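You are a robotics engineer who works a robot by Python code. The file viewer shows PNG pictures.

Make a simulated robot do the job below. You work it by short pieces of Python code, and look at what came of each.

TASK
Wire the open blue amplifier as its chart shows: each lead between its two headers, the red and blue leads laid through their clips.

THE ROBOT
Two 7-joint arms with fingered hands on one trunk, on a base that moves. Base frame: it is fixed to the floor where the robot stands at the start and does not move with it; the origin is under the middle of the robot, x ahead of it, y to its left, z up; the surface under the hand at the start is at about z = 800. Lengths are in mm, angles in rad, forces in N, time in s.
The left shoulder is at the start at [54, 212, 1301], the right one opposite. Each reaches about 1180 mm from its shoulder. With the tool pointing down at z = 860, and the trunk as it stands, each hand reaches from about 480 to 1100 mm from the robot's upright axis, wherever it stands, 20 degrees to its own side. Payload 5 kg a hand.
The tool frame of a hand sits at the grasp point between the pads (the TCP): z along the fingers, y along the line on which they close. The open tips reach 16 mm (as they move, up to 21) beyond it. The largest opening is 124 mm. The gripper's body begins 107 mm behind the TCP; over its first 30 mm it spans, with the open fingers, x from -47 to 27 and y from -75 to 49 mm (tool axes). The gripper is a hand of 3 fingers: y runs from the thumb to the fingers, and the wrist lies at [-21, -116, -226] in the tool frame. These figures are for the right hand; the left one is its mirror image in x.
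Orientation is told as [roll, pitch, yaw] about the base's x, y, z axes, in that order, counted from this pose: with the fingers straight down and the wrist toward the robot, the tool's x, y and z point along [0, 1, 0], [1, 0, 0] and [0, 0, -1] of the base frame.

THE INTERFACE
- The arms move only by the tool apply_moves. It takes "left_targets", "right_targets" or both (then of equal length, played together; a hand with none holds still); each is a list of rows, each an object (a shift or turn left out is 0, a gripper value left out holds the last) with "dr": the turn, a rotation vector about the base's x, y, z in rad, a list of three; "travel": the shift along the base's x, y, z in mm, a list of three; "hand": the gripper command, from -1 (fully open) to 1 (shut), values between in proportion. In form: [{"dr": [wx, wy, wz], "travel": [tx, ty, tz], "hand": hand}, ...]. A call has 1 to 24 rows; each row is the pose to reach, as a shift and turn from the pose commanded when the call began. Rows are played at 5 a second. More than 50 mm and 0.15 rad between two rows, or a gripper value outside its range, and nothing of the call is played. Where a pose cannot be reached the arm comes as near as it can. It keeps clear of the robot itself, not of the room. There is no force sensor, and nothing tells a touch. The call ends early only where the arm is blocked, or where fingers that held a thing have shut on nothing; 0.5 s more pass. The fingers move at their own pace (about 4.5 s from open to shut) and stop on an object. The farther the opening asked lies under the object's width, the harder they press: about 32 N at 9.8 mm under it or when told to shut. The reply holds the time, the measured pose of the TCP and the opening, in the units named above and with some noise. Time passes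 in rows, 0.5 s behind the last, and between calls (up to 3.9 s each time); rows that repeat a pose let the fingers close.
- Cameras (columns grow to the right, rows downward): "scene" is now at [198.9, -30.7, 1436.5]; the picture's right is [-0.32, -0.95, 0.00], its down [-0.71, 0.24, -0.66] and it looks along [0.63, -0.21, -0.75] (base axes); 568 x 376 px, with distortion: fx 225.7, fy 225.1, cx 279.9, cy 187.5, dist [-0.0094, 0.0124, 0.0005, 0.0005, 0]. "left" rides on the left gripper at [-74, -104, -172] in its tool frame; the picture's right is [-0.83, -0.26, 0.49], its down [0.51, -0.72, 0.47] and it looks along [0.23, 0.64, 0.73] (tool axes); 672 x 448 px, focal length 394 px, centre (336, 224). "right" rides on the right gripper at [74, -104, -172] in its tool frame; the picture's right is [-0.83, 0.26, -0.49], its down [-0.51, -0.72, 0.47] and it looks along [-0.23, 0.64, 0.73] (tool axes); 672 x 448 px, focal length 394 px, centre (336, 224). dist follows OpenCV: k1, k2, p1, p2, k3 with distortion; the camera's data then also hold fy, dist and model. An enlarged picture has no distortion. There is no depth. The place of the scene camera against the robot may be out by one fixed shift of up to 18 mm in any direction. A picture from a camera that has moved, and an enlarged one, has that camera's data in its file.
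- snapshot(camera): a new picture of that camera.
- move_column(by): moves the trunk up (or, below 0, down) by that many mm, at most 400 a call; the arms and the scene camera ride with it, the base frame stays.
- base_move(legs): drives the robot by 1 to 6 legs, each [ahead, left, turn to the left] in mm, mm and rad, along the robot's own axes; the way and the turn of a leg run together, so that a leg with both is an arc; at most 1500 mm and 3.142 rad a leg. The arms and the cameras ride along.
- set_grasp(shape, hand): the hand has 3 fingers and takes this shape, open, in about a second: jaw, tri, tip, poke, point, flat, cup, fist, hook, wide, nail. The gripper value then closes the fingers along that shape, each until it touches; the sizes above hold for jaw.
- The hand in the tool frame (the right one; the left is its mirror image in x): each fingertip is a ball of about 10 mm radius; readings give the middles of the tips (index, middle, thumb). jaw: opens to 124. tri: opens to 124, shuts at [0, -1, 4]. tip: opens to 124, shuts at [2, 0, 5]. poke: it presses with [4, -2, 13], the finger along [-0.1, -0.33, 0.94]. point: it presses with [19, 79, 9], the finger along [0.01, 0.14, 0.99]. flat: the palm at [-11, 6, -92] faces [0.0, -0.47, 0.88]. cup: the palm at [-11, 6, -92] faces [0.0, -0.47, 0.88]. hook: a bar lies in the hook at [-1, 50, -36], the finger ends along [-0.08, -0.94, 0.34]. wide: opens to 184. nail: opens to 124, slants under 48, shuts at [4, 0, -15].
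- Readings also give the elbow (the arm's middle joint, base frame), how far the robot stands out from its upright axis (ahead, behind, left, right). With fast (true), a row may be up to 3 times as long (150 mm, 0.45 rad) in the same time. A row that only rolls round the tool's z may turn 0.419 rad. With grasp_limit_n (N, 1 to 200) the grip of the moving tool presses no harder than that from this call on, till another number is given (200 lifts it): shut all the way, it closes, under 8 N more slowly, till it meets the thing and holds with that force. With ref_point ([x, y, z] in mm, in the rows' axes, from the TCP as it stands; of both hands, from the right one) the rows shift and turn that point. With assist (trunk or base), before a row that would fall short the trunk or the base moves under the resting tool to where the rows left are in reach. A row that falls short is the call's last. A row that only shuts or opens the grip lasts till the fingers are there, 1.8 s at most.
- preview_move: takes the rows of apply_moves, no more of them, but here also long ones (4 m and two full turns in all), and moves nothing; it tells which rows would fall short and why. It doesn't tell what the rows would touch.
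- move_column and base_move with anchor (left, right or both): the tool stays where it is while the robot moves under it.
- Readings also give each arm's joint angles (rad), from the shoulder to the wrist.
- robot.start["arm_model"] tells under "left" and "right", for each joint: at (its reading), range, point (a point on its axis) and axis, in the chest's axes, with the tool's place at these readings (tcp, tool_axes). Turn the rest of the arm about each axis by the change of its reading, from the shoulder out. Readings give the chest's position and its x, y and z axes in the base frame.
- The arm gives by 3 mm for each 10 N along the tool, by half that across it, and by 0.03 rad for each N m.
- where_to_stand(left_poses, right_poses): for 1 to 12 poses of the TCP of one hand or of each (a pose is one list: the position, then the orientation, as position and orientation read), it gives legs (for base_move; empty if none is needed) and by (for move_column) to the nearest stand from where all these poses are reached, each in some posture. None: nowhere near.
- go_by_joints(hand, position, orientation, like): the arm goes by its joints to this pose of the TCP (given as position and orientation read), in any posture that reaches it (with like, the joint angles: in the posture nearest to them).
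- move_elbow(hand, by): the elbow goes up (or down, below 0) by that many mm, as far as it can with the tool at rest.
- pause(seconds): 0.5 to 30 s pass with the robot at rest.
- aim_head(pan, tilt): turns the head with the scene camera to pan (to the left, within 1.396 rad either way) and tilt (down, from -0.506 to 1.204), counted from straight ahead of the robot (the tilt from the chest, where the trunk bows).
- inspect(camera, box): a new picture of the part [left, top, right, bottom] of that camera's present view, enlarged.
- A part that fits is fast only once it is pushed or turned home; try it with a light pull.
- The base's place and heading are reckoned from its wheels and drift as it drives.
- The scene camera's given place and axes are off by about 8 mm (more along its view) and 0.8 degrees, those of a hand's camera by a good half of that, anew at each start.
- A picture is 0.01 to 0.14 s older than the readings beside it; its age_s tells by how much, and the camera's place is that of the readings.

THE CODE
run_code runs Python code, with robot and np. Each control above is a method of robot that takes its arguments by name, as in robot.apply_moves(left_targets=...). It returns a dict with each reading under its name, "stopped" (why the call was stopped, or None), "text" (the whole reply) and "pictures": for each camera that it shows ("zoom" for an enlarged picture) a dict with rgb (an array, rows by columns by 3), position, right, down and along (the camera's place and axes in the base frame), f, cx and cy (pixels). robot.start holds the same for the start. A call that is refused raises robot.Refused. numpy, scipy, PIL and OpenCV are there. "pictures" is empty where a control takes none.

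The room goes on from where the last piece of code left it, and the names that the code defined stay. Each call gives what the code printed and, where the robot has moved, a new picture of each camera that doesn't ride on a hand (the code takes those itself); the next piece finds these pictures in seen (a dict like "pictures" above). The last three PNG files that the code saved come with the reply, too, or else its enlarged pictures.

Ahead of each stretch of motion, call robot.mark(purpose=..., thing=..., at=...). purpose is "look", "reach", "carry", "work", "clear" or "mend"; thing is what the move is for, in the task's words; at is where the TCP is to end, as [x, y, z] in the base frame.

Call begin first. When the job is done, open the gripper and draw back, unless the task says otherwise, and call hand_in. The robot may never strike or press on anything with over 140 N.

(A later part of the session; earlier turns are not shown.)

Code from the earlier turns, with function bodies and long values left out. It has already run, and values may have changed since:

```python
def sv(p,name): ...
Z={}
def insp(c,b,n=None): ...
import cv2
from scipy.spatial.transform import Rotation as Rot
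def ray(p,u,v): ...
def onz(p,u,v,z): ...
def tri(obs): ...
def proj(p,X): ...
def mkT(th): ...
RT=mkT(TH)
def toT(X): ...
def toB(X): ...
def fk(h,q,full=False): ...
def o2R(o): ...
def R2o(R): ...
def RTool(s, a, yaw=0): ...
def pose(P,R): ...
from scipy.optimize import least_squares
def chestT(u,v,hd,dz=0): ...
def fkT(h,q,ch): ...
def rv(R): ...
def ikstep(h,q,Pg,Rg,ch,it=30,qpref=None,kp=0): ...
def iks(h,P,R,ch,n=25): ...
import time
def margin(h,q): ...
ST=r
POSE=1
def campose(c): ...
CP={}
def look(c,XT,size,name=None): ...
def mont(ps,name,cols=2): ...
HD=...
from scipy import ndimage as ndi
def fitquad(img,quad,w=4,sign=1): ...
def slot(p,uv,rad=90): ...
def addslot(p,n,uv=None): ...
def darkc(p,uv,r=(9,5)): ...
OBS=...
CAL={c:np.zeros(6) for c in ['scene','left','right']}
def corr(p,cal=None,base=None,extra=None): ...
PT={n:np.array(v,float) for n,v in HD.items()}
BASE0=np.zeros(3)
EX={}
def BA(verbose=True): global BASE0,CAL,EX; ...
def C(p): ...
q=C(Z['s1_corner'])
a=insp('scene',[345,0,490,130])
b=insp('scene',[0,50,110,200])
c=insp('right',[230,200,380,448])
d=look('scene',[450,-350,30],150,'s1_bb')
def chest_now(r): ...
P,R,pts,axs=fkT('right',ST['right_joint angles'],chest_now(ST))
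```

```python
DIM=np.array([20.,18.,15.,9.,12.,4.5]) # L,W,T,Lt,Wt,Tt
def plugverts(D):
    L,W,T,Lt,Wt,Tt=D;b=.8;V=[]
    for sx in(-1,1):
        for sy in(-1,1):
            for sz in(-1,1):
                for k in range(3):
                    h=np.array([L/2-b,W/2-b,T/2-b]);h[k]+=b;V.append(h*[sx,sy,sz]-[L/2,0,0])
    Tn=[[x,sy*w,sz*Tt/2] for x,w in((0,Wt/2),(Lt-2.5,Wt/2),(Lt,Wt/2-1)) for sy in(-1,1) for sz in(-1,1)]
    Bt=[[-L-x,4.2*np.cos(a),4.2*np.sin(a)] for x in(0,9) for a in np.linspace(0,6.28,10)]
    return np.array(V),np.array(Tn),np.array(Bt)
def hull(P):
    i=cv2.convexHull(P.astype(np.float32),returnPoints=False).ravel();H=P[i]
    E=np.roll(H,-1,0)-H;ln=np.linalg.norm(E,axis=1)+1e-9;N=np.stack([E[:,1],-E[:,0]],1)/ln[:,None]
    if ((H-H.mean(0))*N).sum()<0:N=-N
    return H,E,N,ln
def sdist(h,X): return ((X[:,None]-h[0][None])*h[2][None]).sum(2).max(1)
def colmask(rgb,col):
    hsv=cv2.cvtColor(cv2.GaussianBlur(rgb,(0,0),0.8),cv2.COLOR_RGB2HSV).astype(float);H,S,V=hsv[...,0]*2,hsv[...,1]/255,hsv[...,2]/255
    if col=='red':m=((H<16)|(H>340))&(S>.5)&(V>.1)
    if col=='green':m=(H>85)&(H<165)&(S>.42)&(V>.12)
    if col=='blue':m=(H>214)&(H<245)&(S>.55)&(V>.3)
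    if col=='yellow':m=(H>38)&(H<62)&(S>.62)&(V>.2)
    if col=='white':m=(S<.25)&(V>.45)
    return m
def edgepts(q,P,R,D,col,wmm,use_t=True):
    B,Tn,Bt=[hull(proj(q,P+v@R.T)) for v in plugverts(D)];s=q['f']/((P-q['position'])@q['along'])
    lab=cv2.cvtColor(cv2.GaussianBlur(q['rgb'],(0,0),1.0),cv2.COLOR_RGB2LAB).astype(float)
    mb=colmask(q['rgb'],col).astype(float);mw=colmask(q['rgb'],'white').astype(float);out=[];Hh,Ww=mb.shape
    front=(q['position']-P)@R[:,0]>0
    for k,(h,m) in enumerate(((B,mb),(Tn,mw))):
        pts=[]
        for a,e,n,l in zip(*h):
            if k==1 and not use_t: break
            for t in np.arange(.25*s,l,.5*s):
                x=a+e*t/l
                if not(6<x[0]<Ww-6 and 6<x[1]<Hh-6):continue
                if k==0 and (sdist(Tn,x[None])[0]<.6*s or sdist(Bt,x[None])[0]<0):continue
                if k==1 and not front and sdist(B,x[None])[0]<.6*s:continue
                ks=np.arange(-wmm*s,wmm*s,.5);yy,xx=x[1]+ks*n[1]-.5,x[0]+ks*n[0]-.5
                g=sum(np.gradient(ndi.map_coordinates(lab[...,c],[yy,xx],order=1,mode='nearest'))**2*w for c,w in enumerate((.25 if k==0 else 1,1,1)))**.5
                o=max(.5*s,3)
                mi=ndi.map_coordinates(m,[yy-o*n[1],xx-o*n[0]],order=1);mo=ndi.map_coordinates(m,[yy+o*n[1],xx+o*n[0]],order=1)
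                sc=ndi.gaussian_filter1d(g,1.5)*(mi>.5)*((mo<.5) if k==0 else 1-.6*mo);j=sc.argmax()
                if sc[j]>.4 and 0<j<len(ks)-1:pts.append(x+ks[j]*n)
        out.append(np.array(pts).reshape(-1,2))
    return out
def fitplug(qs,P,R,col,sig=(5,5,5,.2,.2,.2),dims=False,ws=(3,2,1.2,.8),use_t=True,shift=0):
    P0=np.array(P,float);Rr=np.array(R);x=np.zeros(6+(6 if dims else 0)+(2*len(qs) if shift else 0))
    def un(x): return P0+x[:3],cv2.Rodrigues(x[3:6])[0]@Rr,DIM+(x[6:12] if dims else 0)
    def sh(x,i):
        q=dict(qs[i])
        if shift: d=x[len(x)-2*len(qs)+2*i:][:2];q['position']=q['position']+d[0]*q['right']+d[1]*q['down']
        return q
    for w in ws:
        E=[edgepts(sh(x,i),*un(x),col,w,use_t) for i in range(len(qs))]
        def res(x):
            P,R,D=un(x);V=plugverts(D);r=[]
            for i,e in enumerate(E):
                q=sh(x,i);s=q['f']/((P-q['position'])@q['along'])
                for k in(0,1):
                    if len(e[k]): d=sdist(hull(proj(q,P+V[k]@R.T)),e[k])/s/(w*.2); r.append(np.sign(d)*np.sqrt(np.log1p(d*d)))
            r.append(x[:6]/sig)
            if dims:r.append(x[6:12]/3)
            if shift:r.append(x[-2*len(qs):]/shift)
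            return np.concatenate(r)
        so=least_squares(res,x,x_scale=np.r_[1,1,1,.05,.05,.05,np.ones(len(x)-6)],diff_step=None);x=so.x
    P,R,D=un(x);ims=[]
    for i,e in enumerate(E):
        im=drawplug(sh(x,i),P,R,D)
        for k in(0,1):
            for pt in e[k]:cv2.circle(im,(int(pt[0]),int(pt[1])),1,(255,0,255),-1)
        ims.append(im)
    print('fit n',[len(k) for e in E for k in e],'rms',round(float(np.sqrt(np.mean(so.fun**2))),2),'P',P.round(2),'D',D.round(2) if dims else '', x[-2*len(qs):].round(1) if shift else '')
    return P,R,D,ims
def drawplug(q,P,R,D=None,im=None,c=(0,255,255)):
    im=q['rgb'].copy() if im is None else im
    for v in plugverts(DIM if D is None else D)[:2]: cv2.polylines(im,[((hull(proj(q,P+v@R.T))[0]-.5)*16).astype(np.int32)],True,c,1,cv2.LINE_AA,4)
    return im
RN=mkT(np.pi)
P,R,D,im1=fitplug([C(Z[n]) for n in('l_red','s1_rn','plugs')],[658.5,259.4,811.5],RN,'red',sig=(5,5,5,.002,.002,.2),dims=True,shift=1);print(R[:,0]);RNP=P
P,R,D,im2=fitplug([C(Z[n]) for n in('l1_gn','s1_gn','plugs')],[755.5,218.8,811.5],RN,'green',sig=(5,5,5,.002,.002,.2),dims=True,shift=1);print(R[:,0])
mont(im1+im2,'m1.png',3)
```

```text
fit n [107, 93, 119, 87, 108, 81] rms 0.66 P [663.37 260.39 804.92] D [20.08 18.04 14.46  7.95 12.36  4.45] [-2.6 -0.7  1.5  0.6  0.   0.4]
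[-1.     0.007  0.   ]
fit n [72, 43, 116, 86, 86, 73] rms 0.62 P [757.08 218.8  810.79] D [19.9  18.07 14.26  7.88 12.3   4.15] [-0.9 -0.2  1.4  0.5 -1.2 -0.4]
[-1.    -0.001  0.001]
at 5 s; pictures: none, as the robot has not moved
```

View /workdir/runs/start0/m1.png

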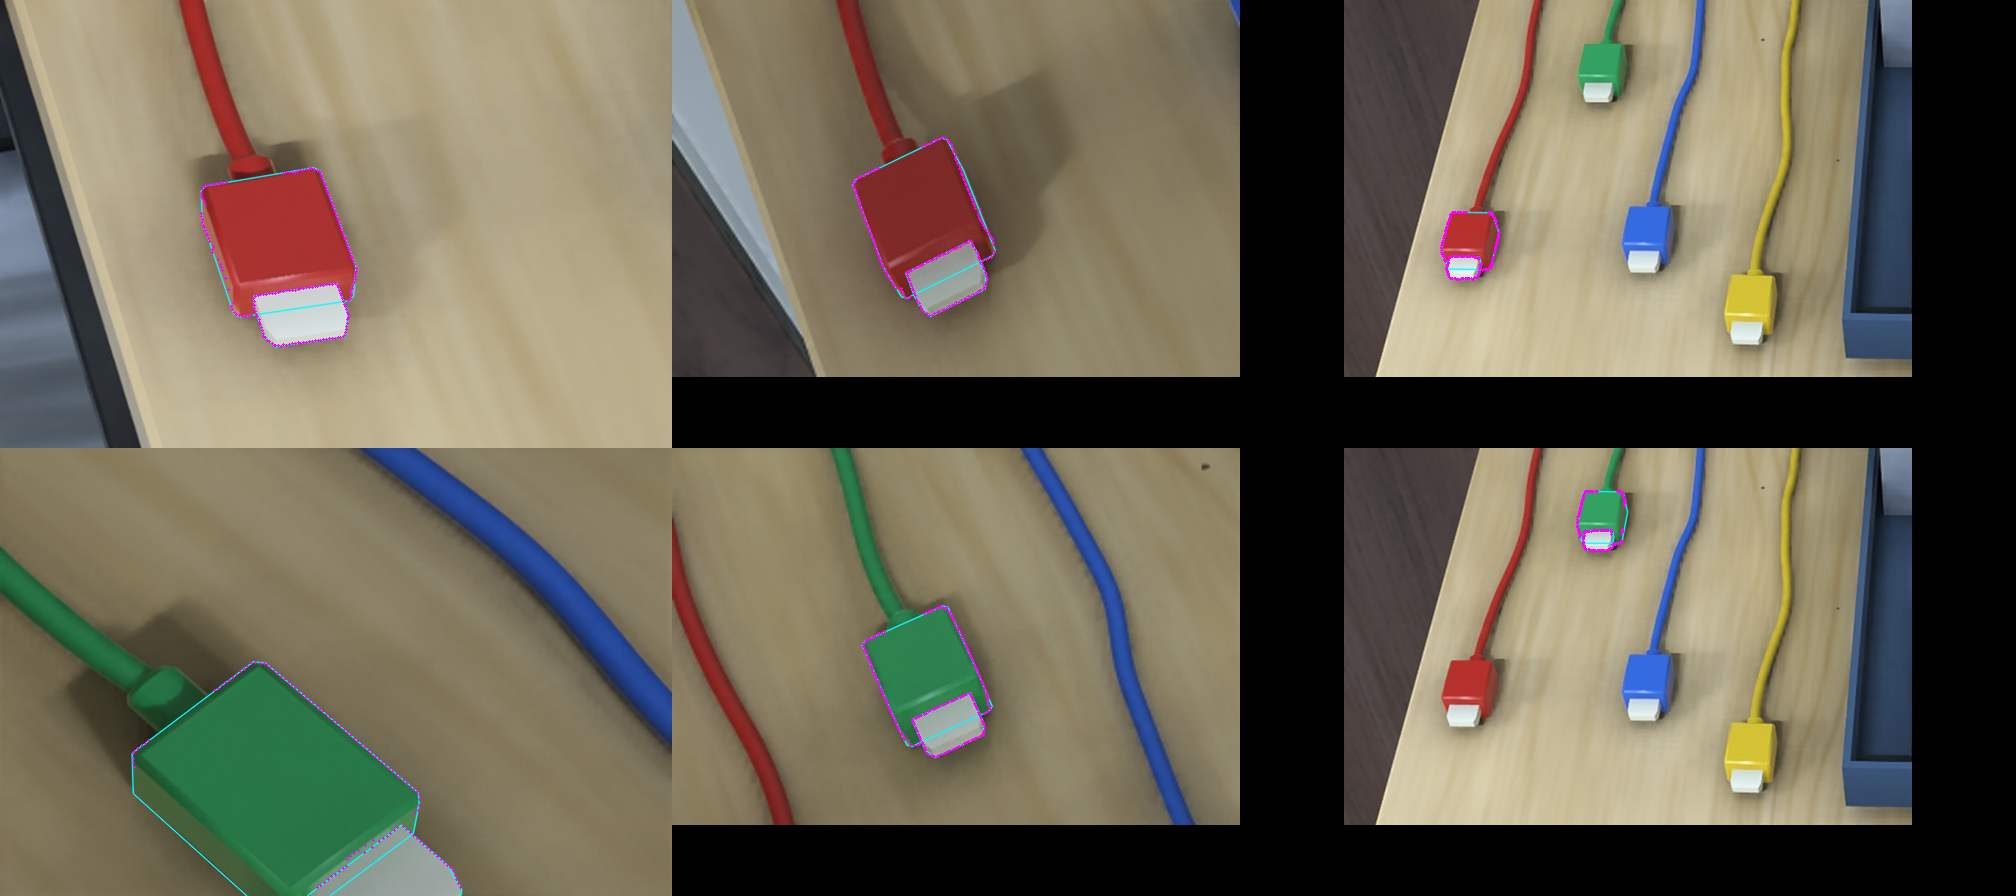

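```python
DIM=np.array([20.,18.,14.,8.,12.2,4.4])
CAMT={'left':(np.array([-74,-104,-172.]),np.array([[-0.8305,-0.2612,0.492],[0.507,-0.7217,0.4714],[0.232,0.641,0.7316]]).T),
      'right':(np.array([74,-104,-172.]),np.array([[-0.8305,0.2612,-0.492],[-0.507,-0.7217,0.4714],[-0.232,0.641,0.7316]]).T)}
CMD={h:[toT(ST[h+'_position']),RT.T@o2R(ST[h+'_orientation']),-1.] for h in('left','right')}
def gw(w): return float(np.clip(1-2*w/124,-1,1))
from scipy.interpolate import PchipInterpolator
from scipy.spatial.transform import Slerp
def dense(h,wps):
    Ps=[CMD[h][0]];Rs=[CMD[h][1]]
    for w in wps: Ps.append(np.array(w[0],float) if w[0] is not None else Ps[-1]);Rs.append(w[1] if w[1] is not None else Rs[-1])
    d=[max(np.linalg.norm(Ps[i+1]-Ps[i]),300*np.linalg.norm(rv(Rs[i+1]@Rs[i].T)),1e-3) for i in range(len(wps))]
    s=np.r_[0,np.cumsum(d)];L=s[-1];s=s/L
    return PchipInterpolator(s,np.array(Ps)),Slerp(s,Rot.from_matrix(np.array(Rs))),L
def plan(left=None,right=None,step=32,nmin=1):
    W={h:dense(h,w) for h,w in(('left',left),('right',right)) if w}
    n=max(nmin,int(np.ceil(max(w[2] for w in W.values())/step)))
    while True:
        vel=np.array([min(1,(i+1)/2.5,(n-i)/2.5) for i in range(n)]);ss=np.clip(np.cumsum(vel)/vel.sum(),0,1)
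        out={h:list(zip(w[0](ss),w[1](ss).as_matrix())) for h,w in W.items()};ok=True
        for h,o in out.items():
            seq=[tuple(CMD[h][:2])]+o
            for a,b in zip(seq,seq[1:]):
                if np.linalg.norm(a[0]-b[0])>48 or np.linalg.norm(rv(b[1]@a[1].T))>.145:ok=False
        if ok:return out
        n+=1
def rows(h,seq): return [dict(travel=[float(x) for x in toB(P-CMD[h][0])],dr=[float(x) for x in toB(Rot.from_matrix(R@CMD[h][1].T).as_rotvec())]) for P,R in seq]
def sim(pl,every=3):
    ch=chest_now(ST)
    for h,seq in pl.items():
        q=ST[h+'_joint angles'];print(h,len(seq))
        for i,(P,R) in enumerate(seq):
            q,e,pts=ikstep(h,q,P,R,ch)
            if i%every==every-1 or i==len(seq)-1 or e>1e-3:print(' ',i,'ok' if e<1e-3 else 'FAIL',P.round(),q.round(2),'el',pts[3].round(),'j6',pts[5].round(),'cam',(P+R@CAMT[h][0]).round())
    n=len(next(iter(pl.values())));idx=np.unique(np.linspace(0,n-1,min(n,24)).round().astype(int))
    print(robot.preview_move(**{h+'_targets':rows(h,[s[i] for i in idx]) for h,s in pl.items()})['text'])
def status():
    ch=chest_now(ST)
    for h in CMD:
        P=toT(ST[h+'_position']);R=RT.T@o2R(ST[h+'_orientation']);pts=fkT(h,ST[h+'_joint angles'],ch)[2]
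        print(h,'P',P.round(1),'err',(P-CMD[h][0]).round(1),(rv(R@CMD[h][1].T)*1000).round(),'w',ST[h+'_width'],'q',np.round(ST[h+'_joint angles'],2),'el',toT(ST[h+'_elbow']).round(),'j6',pts[5].round(),'tips',ST[h+'_fingertips'][0],ST[h+'_fingertips'][2])
    print('t',ST['t'],'chest',ch[0].round(),'POSE',POSE)
HIST={1:(ST,{h:list(CMD[h]) for h in CMD})}
def run(pl,grip=None,quiet=False,**kw):
    global ST,POSE
    n=len(next(iter(pl.values())));k=int(np.ceil(n/24));cuts=np.linspace(0,n,k+1).round().astype(int);ok=True
    for a,b in zip(cuts,cuts[1:]):
        args={h+'_targets':rows(h,s[a:b]) for h,s in pl.items()}
        for h,g in(grip or{}).items():
            g,i0=g if isinstance(g,tuple) else(g,0)
            if a<=i0<b:args[h+'_targets'][i0-a]['hand']=g;CMD[h][2]=g
        ST=robot.apply_moves(**args,**kw);POSE+=1
        for h,s in pl.items():CMD[h][0],CMD[h][1]=s[b-1]
        HIST[POSE]=(ST,{h:list(CMD[h]) for h in CMD})
        if ST['stopped'] or any(np.linalg.norm(toT(ST[h+'_position'])-CMD[h][0])>15 for h in pl):print('STOPPED',ST['text']);ok=False;break
    if not quiet:status()
    return ok
def graspP(Pp,Rp,Rt,back=13,up=3.7): return Pp-back*Rp[:,0]+[0,0,up]-Rt@[0,0,4.5]
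Rg=RTool(-1,-58);G=graspP(np.array([661,260,808.]),RN,Rg)
pl=plan(left=[(G+[25,0,65],Rg)]);sim(pl)
```

```text
left 16
  2 ok [ 783.  355. 1090.] [ 1.12  0.82 -0.49  2.15  1.01 -1.68  0.7 ] el [ 537.  763. 1075.] j6 [ 716.  441. 1320.] cam [ 684.  344. 1279.]
  5 ok [ 764.  332. 1038.] [ 1.02  0.78 -0.45  2.02  1.26 -1.56  0.46] el [ 518.  757. 1043.] j6 [ 764.  458. 1259.] cam [ 702.  370. 1240.]
  8 ok [744. 308. 986.] [ 0.97  0.71 -0.47  1.85  1.49 -1.55  0.18] el [ 513.  729. 1011.] j6 [ 817.  455. 1180.] cam [ 733.  384. 1186.]
  11 ok [724. 285. 934.] [ 0.96  0.59 -0.52  1.62  1.68 -1.64 -0.09] el [518. 681. 982.] j6 [ 866.  429. 1088.] cam [ 770.  384. 1118.]
  14 ok [705. 263. 886.] [ 0.99  0.46 -0.58  1.37  1.8  -1.8  -0.33] el [529. 622. 963.] j6 [901. 384. 994.] cam [ 805.  368. 1044.]
  15 ok [703. 260. 879.] [ 0.99  0.44 -0.6   1.33  1.82 -1.82 -0.36] el [531. 612. 961.] j6 [905. 376. 980.] cam [ 809.  364. 1033.]
every row is in reach
left fingertips at the last pose, as now bent (base frame): [[724.0, -49.0, 878.0], [803.0, -1.0, 898.0], [772.0, 81.0, 878.0]]
at 5 s; pictures: scene
```

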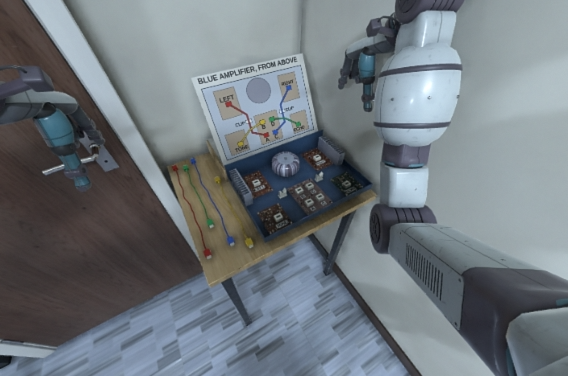

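```python
def mark(p,t,X): robot.mark(purpose=p,thing=t,at=[float(x) for x in toB(X)])
mark('reach','near plug of the red lead',G)
pl=plan(left=[(G+[10,0,50],Rg)]);run(pl,grip=dict(left=gw(34)))
a=look('left',[668,260,808],60,'l2_rn');b=look('left',CMD['left'][0],70,'l2_f');c=look('scene',CMD['left'][0]+[40,0,20],200,'s2_f')
mont([CP[('left',POSE)],a,b,c],'m1.png')
```

```text
left P [688.3 260.4 865.1] err [0.5 0.4 1. ] [ 0.  1. -3.] w 34.7 q [ 0.97  0.46 -0.62  1.36  1.83 -1.79 -0.37] el [523. 621. 955.] j6 [891. 376. 966.] tips [-0.9, 26.3, 4.8] [-0.1, -27.6, 3.6]
right P [ 735.1 -268.5 1121.1] err [-0.3 -0.1  0.4] [0. 0. 0.] w 119.0 q [ 1.07  0.32  0.26  1.89  0.32 -2.01 -0.14] el [ 403. -151.  978.] j6 [ 618. -264. 1348.] tips [1.1, 66.3, 4.5] [0.3, -73.2, 2.6]
t 9.0 chest [ 154.  284. 1309.] POSE 2
at 9 s; pictures: scene, m1.png
```

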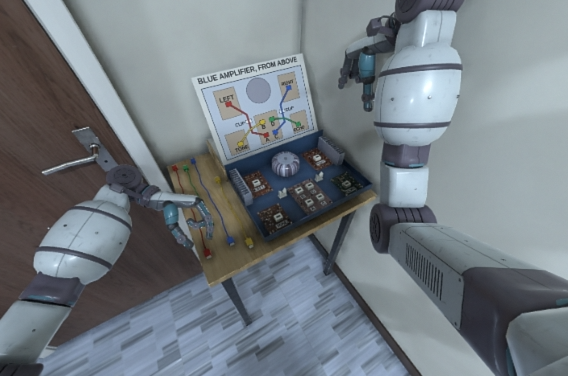

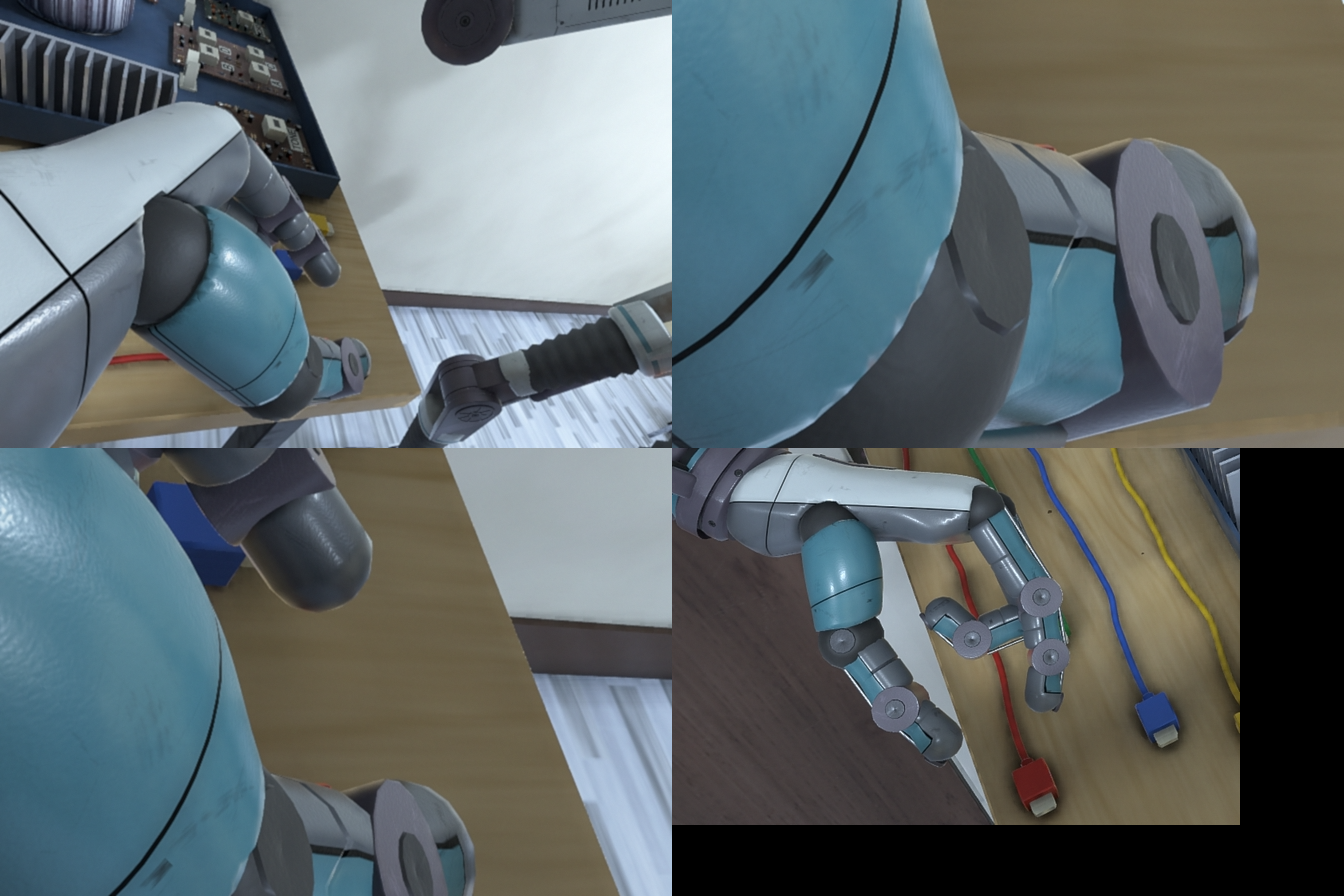

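```python
def rect(q,O,ex,ey,xr,yr,s=5,grid=10):
    xs=np.arange(xr[0],xr[1],1/s);ys=np.arange(yr[0],yr[1],1/s);X,Y=np.meshgrid(xs,ys)
    uv=(proj(q,np.array(O)+X[...,None]*np.array(ex)+Y[...,None]*np.array(ey))-.5).astype(np.float32)
    im=cv2.remap(q['rgb'],uv[...,0],uv[...,1],cv2.INTER_CUBIC);ov=im.copy()
    if grid:
        for x in np.arange(np.ceil(xr[0]/grid)*grid,xr[1],grid):k=int(round((x-xr[0])*s));cv2.line(ov,(k,0),(k,im.shape[0]),(255,255,255),1)
        for y in np.arange(np.ceil(yr[0]/grid)*grid,yr[1],grid):k=int(round((y-yr[0])*s));cv2.line(ov,(0,k),(im.shape[1],k),(255,255,255),1)
        im=cv2.addWeighted(im,.75,ov,.25,0)
        for x in np.arange(np.ceil(xr[0]/grid)*grid,xr[1],grid):cv2.putText(im,str(int(x)),(int((x-xr[0])*s)+2,12),0,.38,(255,255,0),1)
        for y in np.arange(np.ceil(yr[0]/grid)*grid,yr[1],grid):cv2.putText(im,str(int(y)),(2,int((y-yr[0])*s)-2),0,.38,(255,255,0),1)
    return im
hs=[look('left',PT[n],50,'l2_'+n) for n in['A','B','C','D','TONE','ECHO']]
mont(hs,'m2.png',3)
P,R,_=CMD['left']
d=look('scene',P+R@[0,0,-12],75,'s2_tips')
mont([rect(C(Z['s2_f']),P,R[:,1],R[:,2],(-100,80),(-130,30),4),rect(C(d),P,R[:,1],R[:,2],(-55,55),(-50,30),8)],'m3.png')
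mont([look('left',P+R@ST['left_fingertips'][0],45,'l2_i'),look('left',P+R@ST['left_fingertips'][2],45,'l2_t'),d,look('scene',[668,260,808],70,'s2_rn')],'m4.png')
for n in['l2_i','l2_t','s2_tips']:q=C(Z[n]);print(n,[proj(q,P+R@ST['left_fingertips'][k]) for k in(0,2)],[q['f']/((P+R@ST['left_fingertips'][k]-q['position'])@q['along']) for k in (0,2)])
p=CP[('left',2)];print((toT(p['position'])-P)@R)
```

```text
l2_i [array([339.122, 238.453]), array([479.869, 744.02 ])] [np.float64(9.971522400091425), np.float64(11.785697458146188)]
l2_t [array([ 220.492, -192.041]), array([340.099, 237.588])] [np.float64(8.473762957719288), np.float64(10.015442230848308)]
s2_tips [array([480.798, 206.042]), array([211.603, 327.131])] [np.float64(5.004164622090913), np.float64(5.1393225536844955)]
[ -72.659 -103.885 -172.662]
at 9 s; pictures: m3.png, m4.png
```

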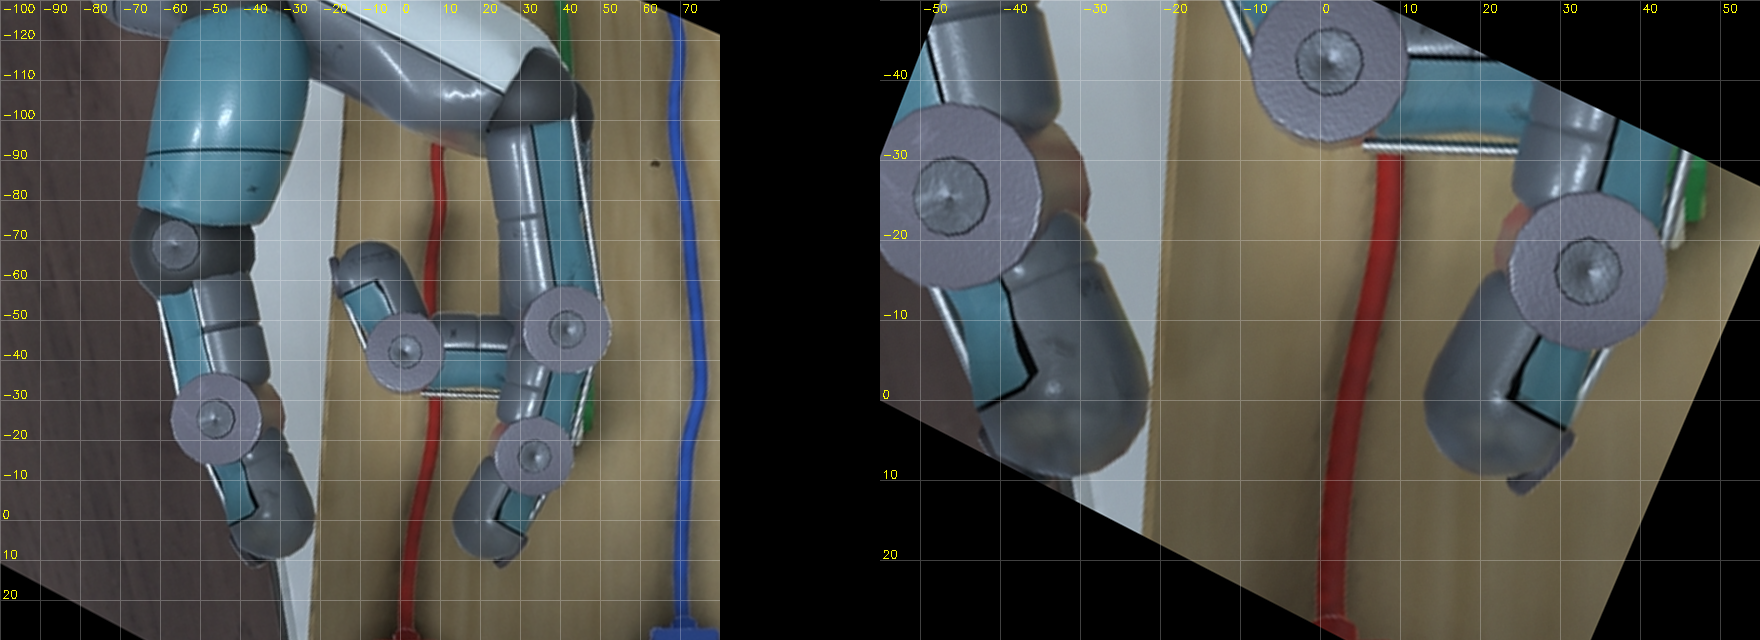

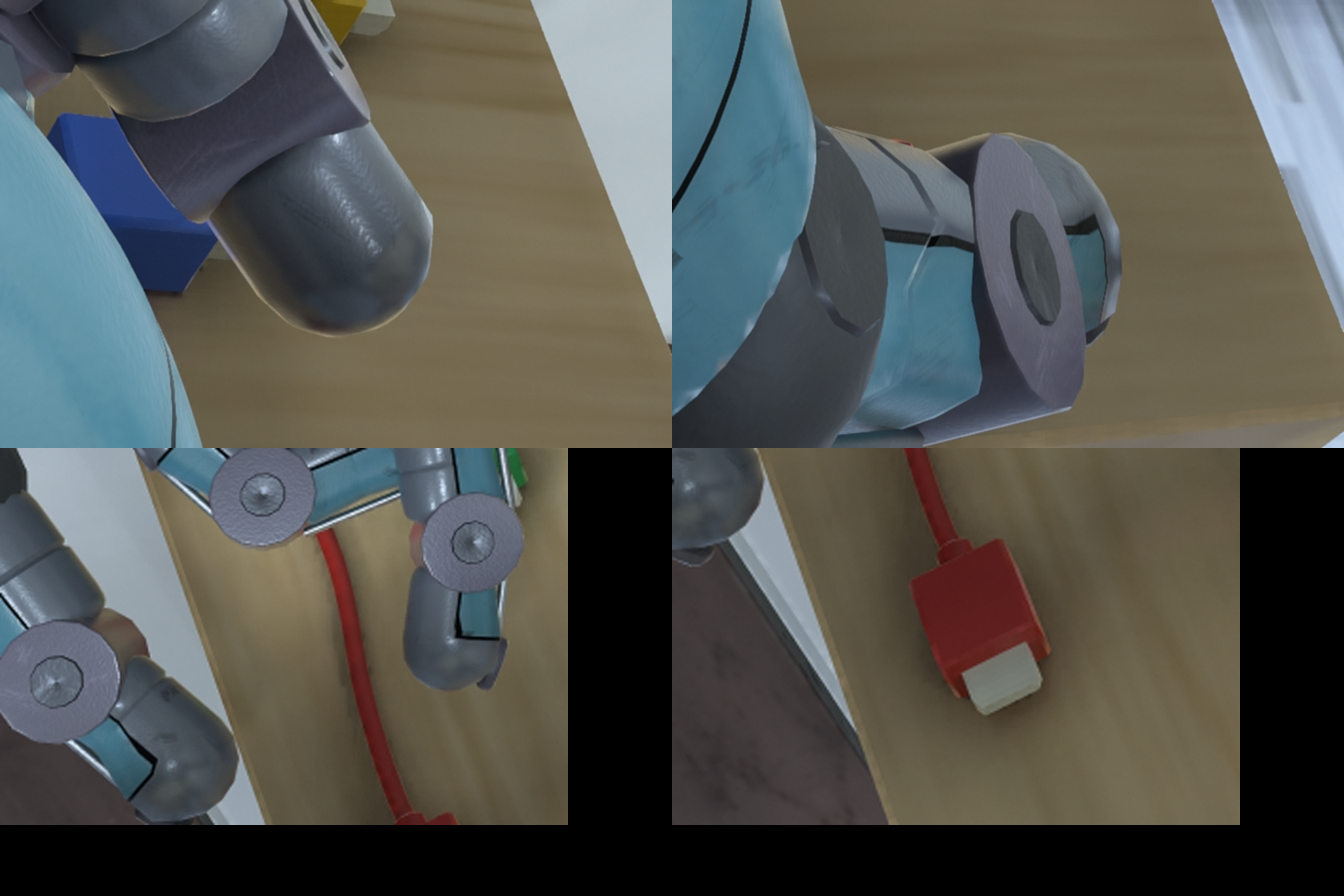

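View /workdir/runs/start0/m2.png

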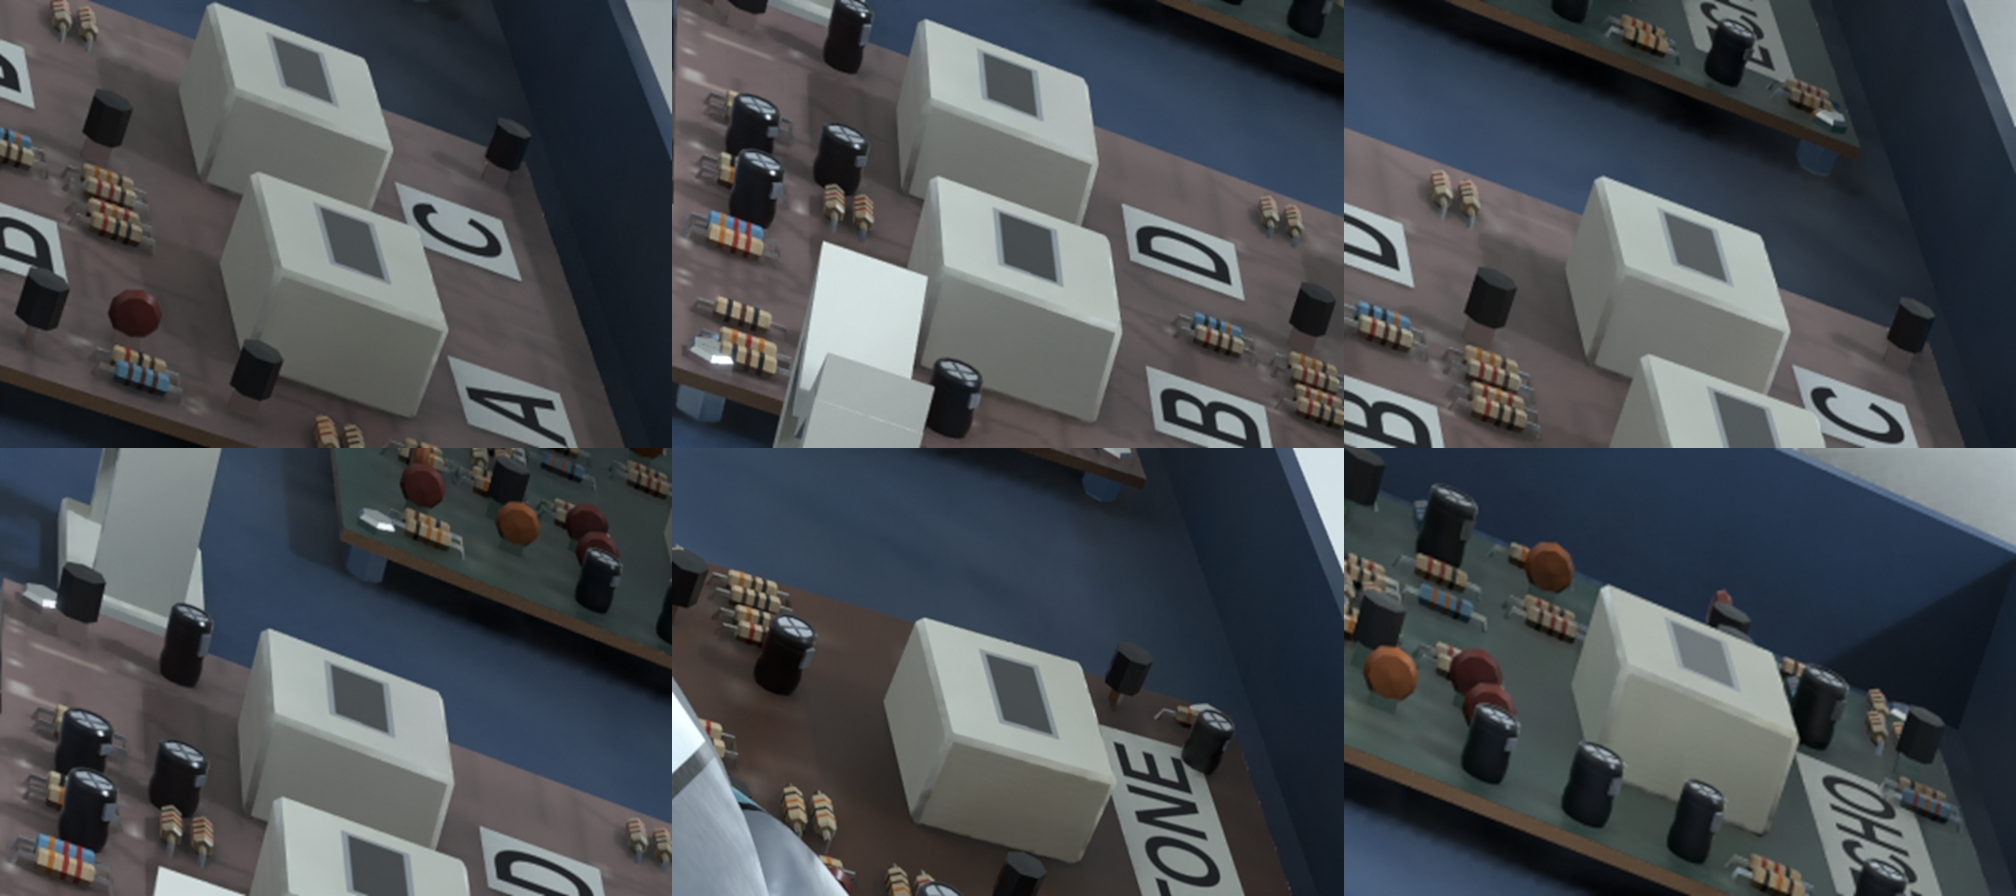

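```python
def slot2(p,uv):
    g=ndi.gaussian_filter(p['rgb'].astype(float).mean(2),1.2);x,y=int(uv[0]),int(uv[1]);lo=g[y,x];hi=np.percentile(g[max(0,y-70):y+70,max(0,x-90):x+90],85)
    lab,_=ndi.label(g<lo+(hi-lo)*.3);m=lab==lab[y,x];return np.array(ndi.center_of_mass(m))[::-1]+.5,m.sum()
def adds(nm,n,uv):
    c,a=slot2(Z[nm],uv);print(nm,n,c,a)
    if np.linalg.norm(c-uv)<12:OBS.append((Z[nm],n,*c,.15))
for n,uv in dict(A=(352,243),B=(357,248),C=(351,246),D=(359,250),TONE=(349,246),ECHO=(358,206)).items():adds('l2_'+n,n,uv)
def circ(p,c,r,a0,a1):
    lab=cv2.cvtColor(cv2.GaussianBlur(p['rgb'],(0,0),1.0),cv2.COLOR_RGB2LAB).astype(float);x=np.array([*c,r],float)
    for w in(.14,.08):
        pts=[]
        for a in np.radians(np.linspace(a0,a1,50)):
            n=np.array([np.cos(a),np.sin(a)]);ks=np.arange(x[2]*(1-w),x[2]*(1+w),.5)
            g=sum(np.gradient(ndi.map_coordinates(lab[...,k],[x[1]+ks*n[1]-.5,x[0]+ks*n[0]-.5],order=1,mode='nearest'))**2 for k in range(3));pts.append(x[:2]+ks[ndi.gaussian_filter1d(g,1.5).argmax()]*n)
        pts=np.array(pts);x=least_squares(lambda x:np.linalg.norm(pts-x[:2],axis=1)-x[2],x,loss='cauchy').x
    im=p['rgb'].copy();cv2.circle(im,(int(x[0]),int(x[1])),int(round(x[2])),(0,255,255),1)
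    for t in pts:cv2.circle(im,(int(t[0]),int(t[1])),1,(255,0,255),-1)
    print(x);return x,im
c1=circ(Z['l2_i'],(340,243),92,-10,140);c2=circ(Z['s2_tips'],(449,196),45,60,180);c3=circ(Z['s2_tips'],(184,320),54,-30,120);c4=circ(Z['l2_t'],(336,243),110,-70,30)
mont([c1[1],c4[1],c2[1],c3[1]],'m5.png')
```

```text
l2_A A [352.233 243.615] 2408
l2_B B [355.933 247.229] 2569
l2_C C [351.197 247.128] 2201
l2_D D [359.57  250.965] 2432
l2_TONE TONE [347.122 246.211] 2923
l2_ECHO ECHO [358.435 206.601] 1992
[338.059 242.09   91.769]
[448.643 196.914  45.568]
[173.891 310.626  62.894]
[329.211 250.134 116.431]
at 9 s; pictures: m5.png
```

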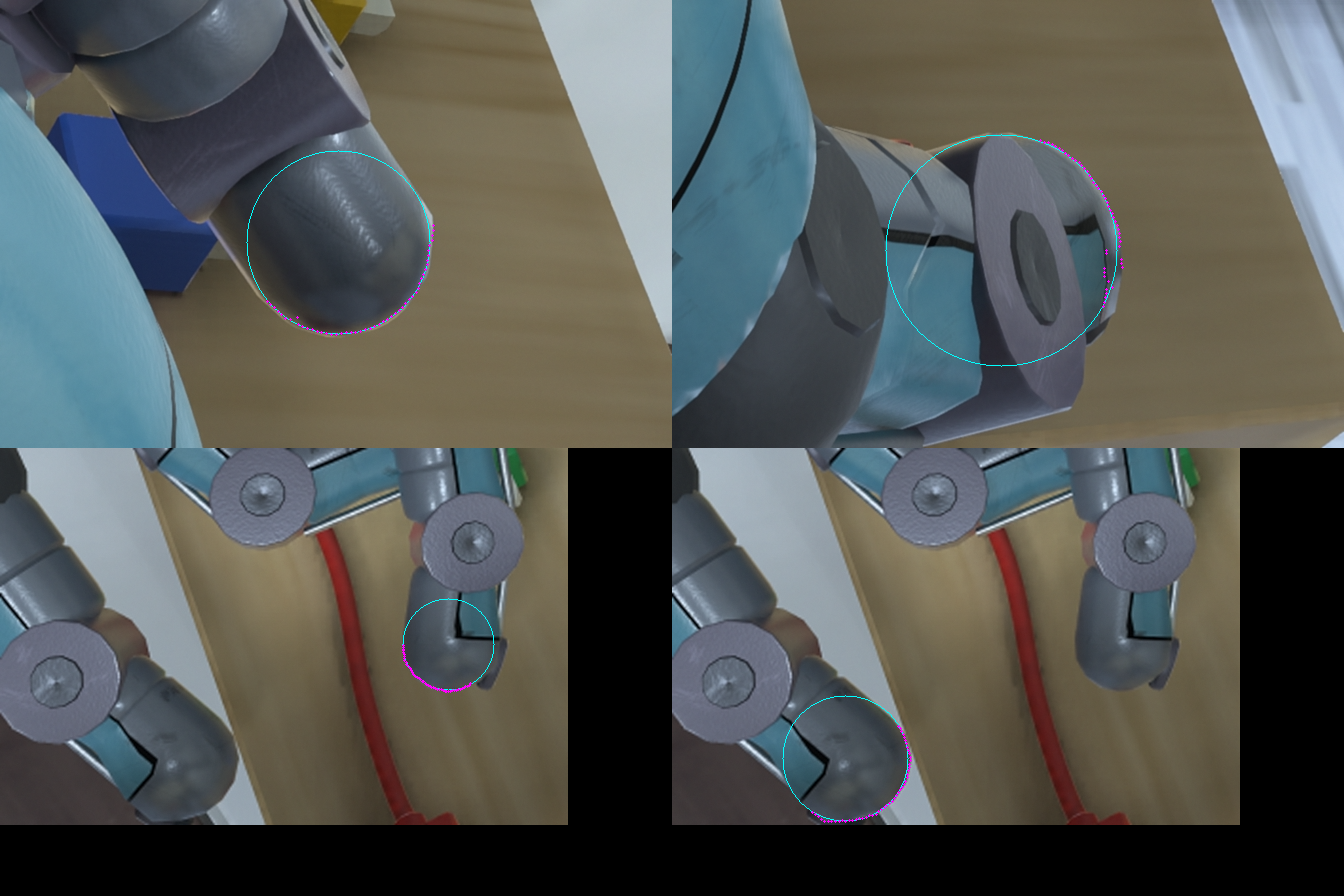

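```python
def handpose(h,k):
    st,cm=HIST[k];off=np.mean([toT(s[h+'_position'])-c[h][0] for s,c in HIST.values() if np.linalg.norm(toT(s[h+'_position'])-c[h][0])<2.5],0)
    Pm=toT(st[h+'_position']);Pc=cm[h][0]+off
    return (Pm if np.linalg.norm(Pm-Pc)>2 else .5*Pm+.5*Pc),RT.T@o2R(st[h+'_orientation'])
def corr(p,cal=None,base=None,extra=None):
    k=(CAL if cal is None else cal)[p['cam']]
    if extra is not None: k=k+extra
    if 'R_' not in p:
        R=np.array([p['right'],p['down'],p['along']]).T;o=np.array(p['position'])
        if p['cam']!='scene' and p['pose']>0:
            P,Rh=handpose(p['cam'],p['pose']);o=toB(P+Rh@CAMT[p['cam']][0]);R=RT@Rh@CAMT[p['cam']][1]
        U,_,Vt=np.linalg.svd(R);p['R_']=U@Vt;p['o_']=o
    R=p['R_'];o=p['o_']+R@k[:3]; R=R@cv2.Rodrigues(k[3:]/1000)[0]
    if p['pose']==0 and base is not None: M=mkT(base[2]/1000); o=M@o+[base[0],base[1],0]; R=M@R
    R=RT.T@R;o=RT.T@o
    q=dict(p);q.update(position=o,right=R[:,0],down=R[:,1],along=R[:,2]);return q
TIPS=[]
def addtip(p,h,k,uv,s):
    P,R=handpose(h,p['pose']);TIPS.append((p,P+R@HIST[p['pose']][0][h+'_fingertips'][k],*uv,s,p['cam']==h))
def vkey(p): return (p['cam'],p['pose']) if p['cam']!='scene' else ('scene',min(p['pose'],1))
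def BA(verbose=True):
    global CAL,BASE0,EX
    names=sorted({o[1] for o in OBS}); cams=list(CAL); views=sorted({vkey(o[0]) for o in OBS+TIPS})
    for n in names:
        if n not in PT:
            o=[o for o in OBS if o[1]==n][0]; PT[n]=onz(corr(o[0]),o[2],o[3],810)
    x0=np.r_[np.concatenate([CAL[c] for c in cams]),BASE0,np.concatenate([PT[n] for n in names]),np.concatenate([EX.get(v,np.zeros(6)) for v in views])]
    def unp(x):
        return {c:x[6*i:6*i+6] for i,c in enumerate(cams)},x[18:21],{n:x[21+3*i:24+3*i] for i,n in enumerate(names)},{v:x[21+3*len(names)+6*i:][:6] for i,v in enumerate(views)}
    def res(x):
        cal,b,pt,ex=unp(x);r=[];cache={}
        for p,n,u,v,s in OBS:
            if id(p) not in cache: cache[id(p)]=corr(p,cal,b,ex[vkey(p)])
            q=cache[id(p)];d=(pt[n]-q['position'])@q['along'];r+=list((proj(q,pt[n])-[u,v])*d/q['f']/s)
        for p,X,u,v,s,own in TIPS:
            q=corr(p,cal,b,None if own else ex[vkey(p)]);d=(X-q['position'])@q['along'];r+=list((proj(q,X)-[u,v])*d/q['f']/s)
        for c in cams: k=1 if c=='scene' else .6; r+=list(cal[c]/(k*np.array([4.5,4.5,7,8,8,8])))
        r+=list(b/[8,8,12])
        for v in views: r+=list(ex[v]/[.6,.6,.6,1,1,1])
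        zs=np.array([pt[n][2] for n in HD]); r+=list((zs-zs.mean())/.2)
        zs=np.array([pt[n][2] for n in names if n.startswith('P_')]); r+=list((zs-zs.mean())/.2)
        return np.array(r)
    s=least_squares(res,x0,max_nfev=6);CAL,BASE0,pt,EX=unp(s.x);PT.update(pt)
    sd=np.sqrt(np.diag(np.linalg.inv(s.jac.T@s.jac)));c2,b2,p2,_=unp(sd)
    print('cost',2*s.cost,len(s.fun)-len(s.x),BASE0)
    for i,o in enumerate(OBS+TIPS):
        if np.abs(s.fun[2*i:2*i+2]).max()>2.5:print('big',o[0]['name'],o[1],s.fun[2*i:2*i+2])
    if verbose:
        for c in cams:print(c,CAL[c].round(1),c2[c].round(1))
        for n in names:print(n,PT[n].round(1),p2[n].round(1))
def C(p): return corr(p,CAL,BASE0,EX.get(vkey(p)))
addtip(Z['l2_i'],'left',0,(338.1,242.1),.2);addtip(Z['l2_t'],'left',2,(336,241),.6);addtip(Z['s2_tips'],'left',0,(448.6,196.9),.6);addtip(Z['s2_tips'],'left',2,(182,318),.9)
OBS=[o for o in OBS if o[1] in HD];PT['P_gn']=np.array([757,218.8,810.8]);PT['P_rn']=np.array([661,260,808.])
def addplug(nm,n,col,R=RN):
    q=C(Z[nm]);P,R2,_,im=fitplug([q],PT[n],R,col,sig=(3,3,1,.002,.002,.02));OBS.append((Z[nm],n,*proj(q,P),.25));return im[0]
ims=[addplug(nm,'P_rn','red') for nm in('l_red','s1_rn','plugs','s2_rn')]+[addplug(nm,'P_gn','green') for nm in('l1_gn','s1_gn','plugs')]
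t=time.time();BA();print(time.time()-t)
```

```text
fit n [107, 92] rms 0.56 P [661.83 258.62 805.83] D  
fit n [118, 86] rms 0.72 P [661.87 260.45 808.79] D  
fit n [112, 80] rms 0.67 P [660.79 260.23 809.47] D  
fit n [114, 76] rms 0.78 P [661.8  260.55 808.72] D  
fit n [72, 43] rms 0.39 P [755.57 216.41 810.26] D  
fit n [116, 86] rms 0.61 P [756.65 219.03 812.01] D  
fit n [85, 72] rms 0.85 P [757.55 219.25 809.96] D  
cost 27.37265749946598 58 [-1.782  0.347  2.61 ]
scene [  3.8   4.9   6.1   2.8 -11.6   5.5] [1.9 1.6 2.6 2.  2.5 1.9]
left [-1.  -1.6  0.4 -0.8 -0.3 -2.7] [0.6 0.5 1.1 1.7 2.5 1.7]
right [ 1.1  1.2 -1.3 -3.3 -1.6 -1.2] [2.2 1.9 1.6 3.6 3.7 2.9]
A [661.8 -98.7 829.8] [1.  1.5 0.9]
B [722.5 -99.2 829.8] [1.  1.5 0.9]
C [ 661.4 -143.2  829.7] [1.1 1.7 0.9]
D [ 722.1 -143.6  829.8] [1.1 1.6 0.9]
ECHO [ 660.5 -262.2  829.8] [1.3 2.2 0.9]
LEFT [834.6  14.2 829.7] [1.1 1.1 0.9]
P_gn [756.1 215.9 807.6] [1.  0.5 1.6]
P_rn [659.1 257.1 807.5] [0.9 0.5 1.6]
RIGHT [ 832.2 -258.5  829.7] [1.6 2.1 0.9]
TONE [662.7  20.6 829.7] [0.8 1.  0.8]
0.33116841316223145
at 9 s; pictures: none, as the robot has not moved
```

```python
a,b=C(Z['s_sink']),C(Z['r_sink'])
for n,o in dict(sink_back_top=[(a,278,47),(b,427,128)],sink_front_top=[(a,273,149),(b,21,335)],sink_front_bot=[(a,274,202),(b,45,409)]).items(): print(n,tri(o))
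ps=[look('scene',[765,-305,850],100,'s2_sinkR'),look('right',[765,-305,850],90,'r2_sinkR'),look('scene',[735,-195,825],70,'s2_clipR'),look('right',[735,-195,825],50,'r2_clipR'),look('scene',[735,-45,825],70,'s2_clipL'),look('left',[735,-45,825],60,'l2_clipL')]
mont(ps,'m6.png')
```

```text
sink_back_top (array([895.683,  61.537, 870.104]), [0.3, 0.3])
sink_front_top (array([763.661,  61.568, 874.034]), [0.4, 0.4])
sink_front_bot (array([764.579,  62.593, 812.088]), [0.2, 0.2])
at 9 s; pictures: m6.png
```

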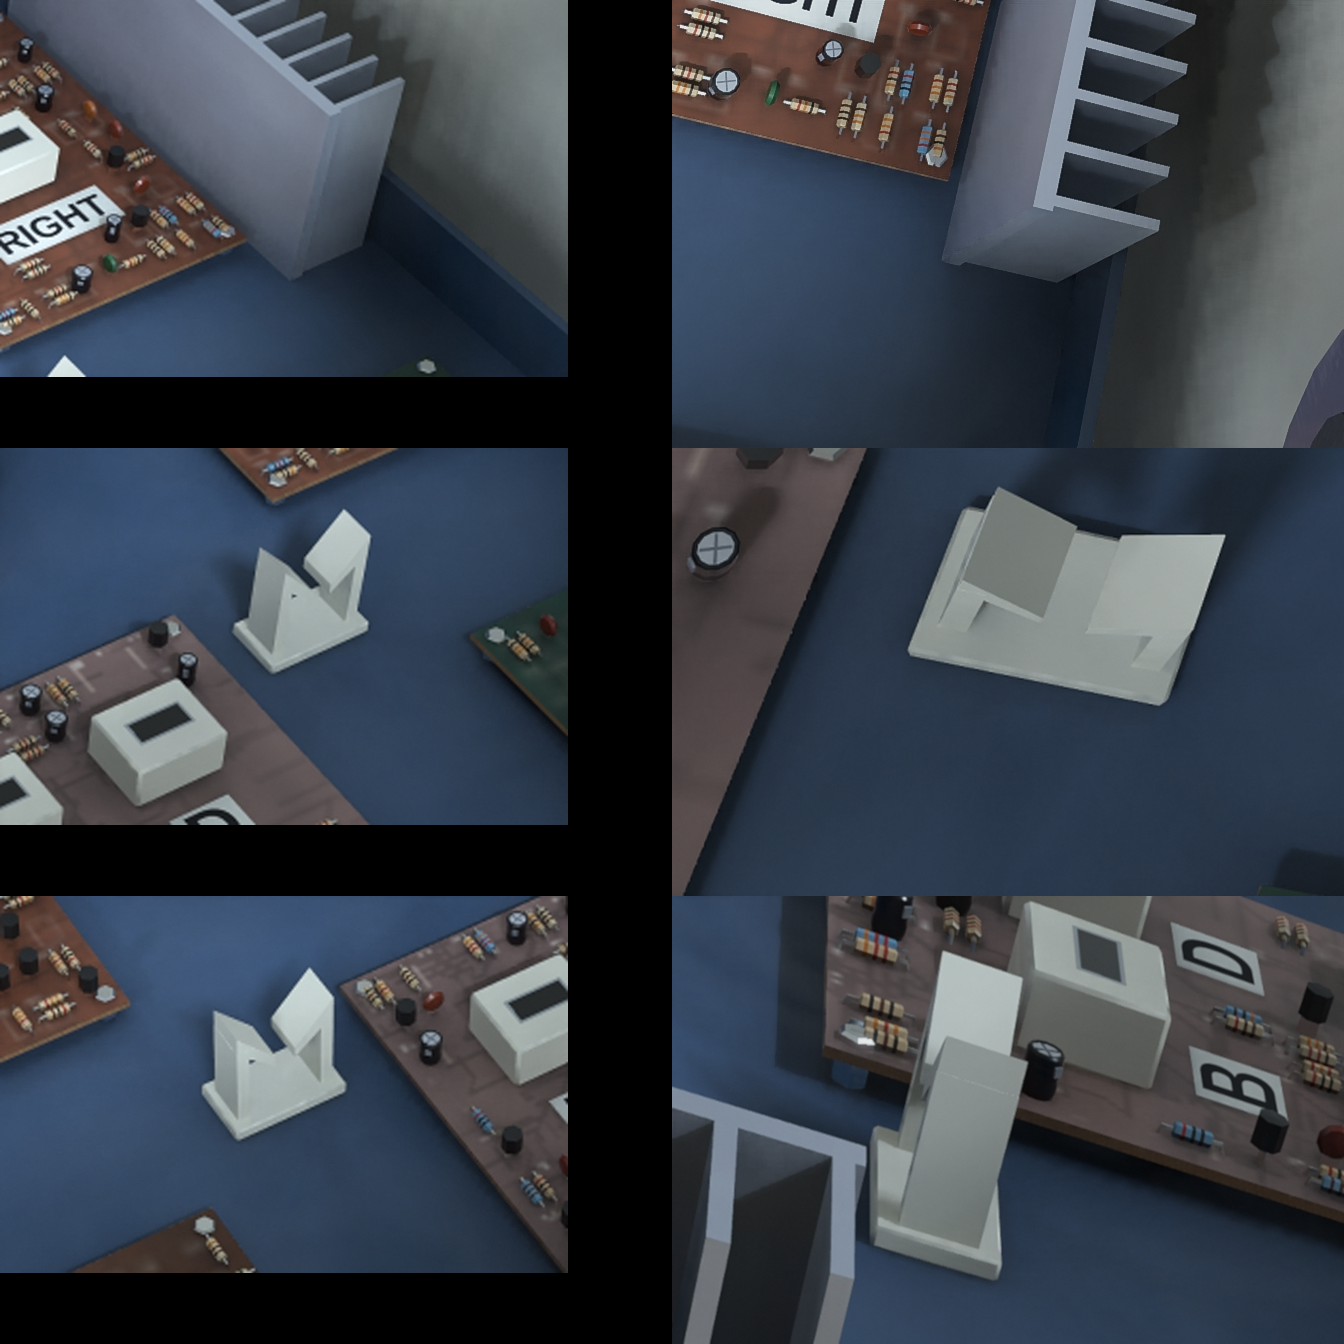

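```python
def T2(a,ua,b,ub): X,e=tri([(C(Z[a]),*ua),(C(Z[b]),*ub)]);return X.round(1),e[0]
print('sinkR top',T2('s2_sinkR',(331,116),'r2_sinkR',(361,207)),'bot',T2('s2_sinkR',(292,279),'r2_sinkR',(271,261)))
for n,ua,ub in [('Ltop back',(260,100),(327,39)),('Rtop back',(344,61),(553,87)),('Rtop front',(371,88),(522,177)),('Rlip back',(306,108),(449,88)),('Rlip front',(332,137),(417,178)),('base fl',(273,219),(237,204)),('base fr',(368,173),(494,253))]:print(n,T2('s2_clipR',ua,'r2_clipR',ub))
for n,ua,ub in [('Ltop back',(214,114),(276,141)),('Ltop front',(237,146),(355,166)),('Rtop back',(310,71),(271,56)),('Rtop front',(333,101),(350,81)),('base fl',(238,237),(328,372))]:print(n,T2('s2_clipL',ua,'l2_clipL',ub))
Z['right0'].update(cam='right',pose=0)
print('toroid',T2('amp',(284,88),'right0',(217,332)))
a=look('left',[800,-120,850],120,'l2_tor');b=look('right',[850,-120,850],150,'r2_tor')
mont([a,rect(C(b),[0,0,840],[0,-1,0],[-1,0,0],(50,190),(-910,-780),3.4),rect(C(Z['s_clip']),[735,0,0],[0,-1,0],[0,0,-1],(25,70),(-845,-800),10)],'m7.png')
```

```text
sinkR top (array([ 759.8, -304.6,  871.1]), 0.0) bot (array([ 760.6, -305.5,  812. ]), 0.1)
Ltop back (array([ 746.3, -188.1,  841.6]), 0.3)
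Rtop back (array([ 746.1, -212. ,  842.3]), 0.3)
Rtop front (array([ 736.3, -212.2,  841.8]), 0.0)
Rlip back (array([ 745.9, -202.3,  831.9]), 0.2)
Rlip front (array([ 736.2, -202.5,  830.7]), 0.0)
base fl (array([ 733.4, -186.1,  814.2]), 0.3)
base fr (array([ 733.4, -213.9,  814.9]), 0.4)
Ltop back (array([748.1, -30.6, 841.5]), 0.1)
Ltop front (array([738.2, -30.5, 841.3]), 0.3)
Rtop back (array([748.2, -55. , 841.4]), 0.0)
Rtop front (array([738.1, -54.7, 841.7]), 0.1)
base fl (array([735.4, -28.8, 813.5]), 0.1)
toroid (array([ 851.7, -121.4,  870.2]), 0.4)
at 9 s; pictures: m7.png
```

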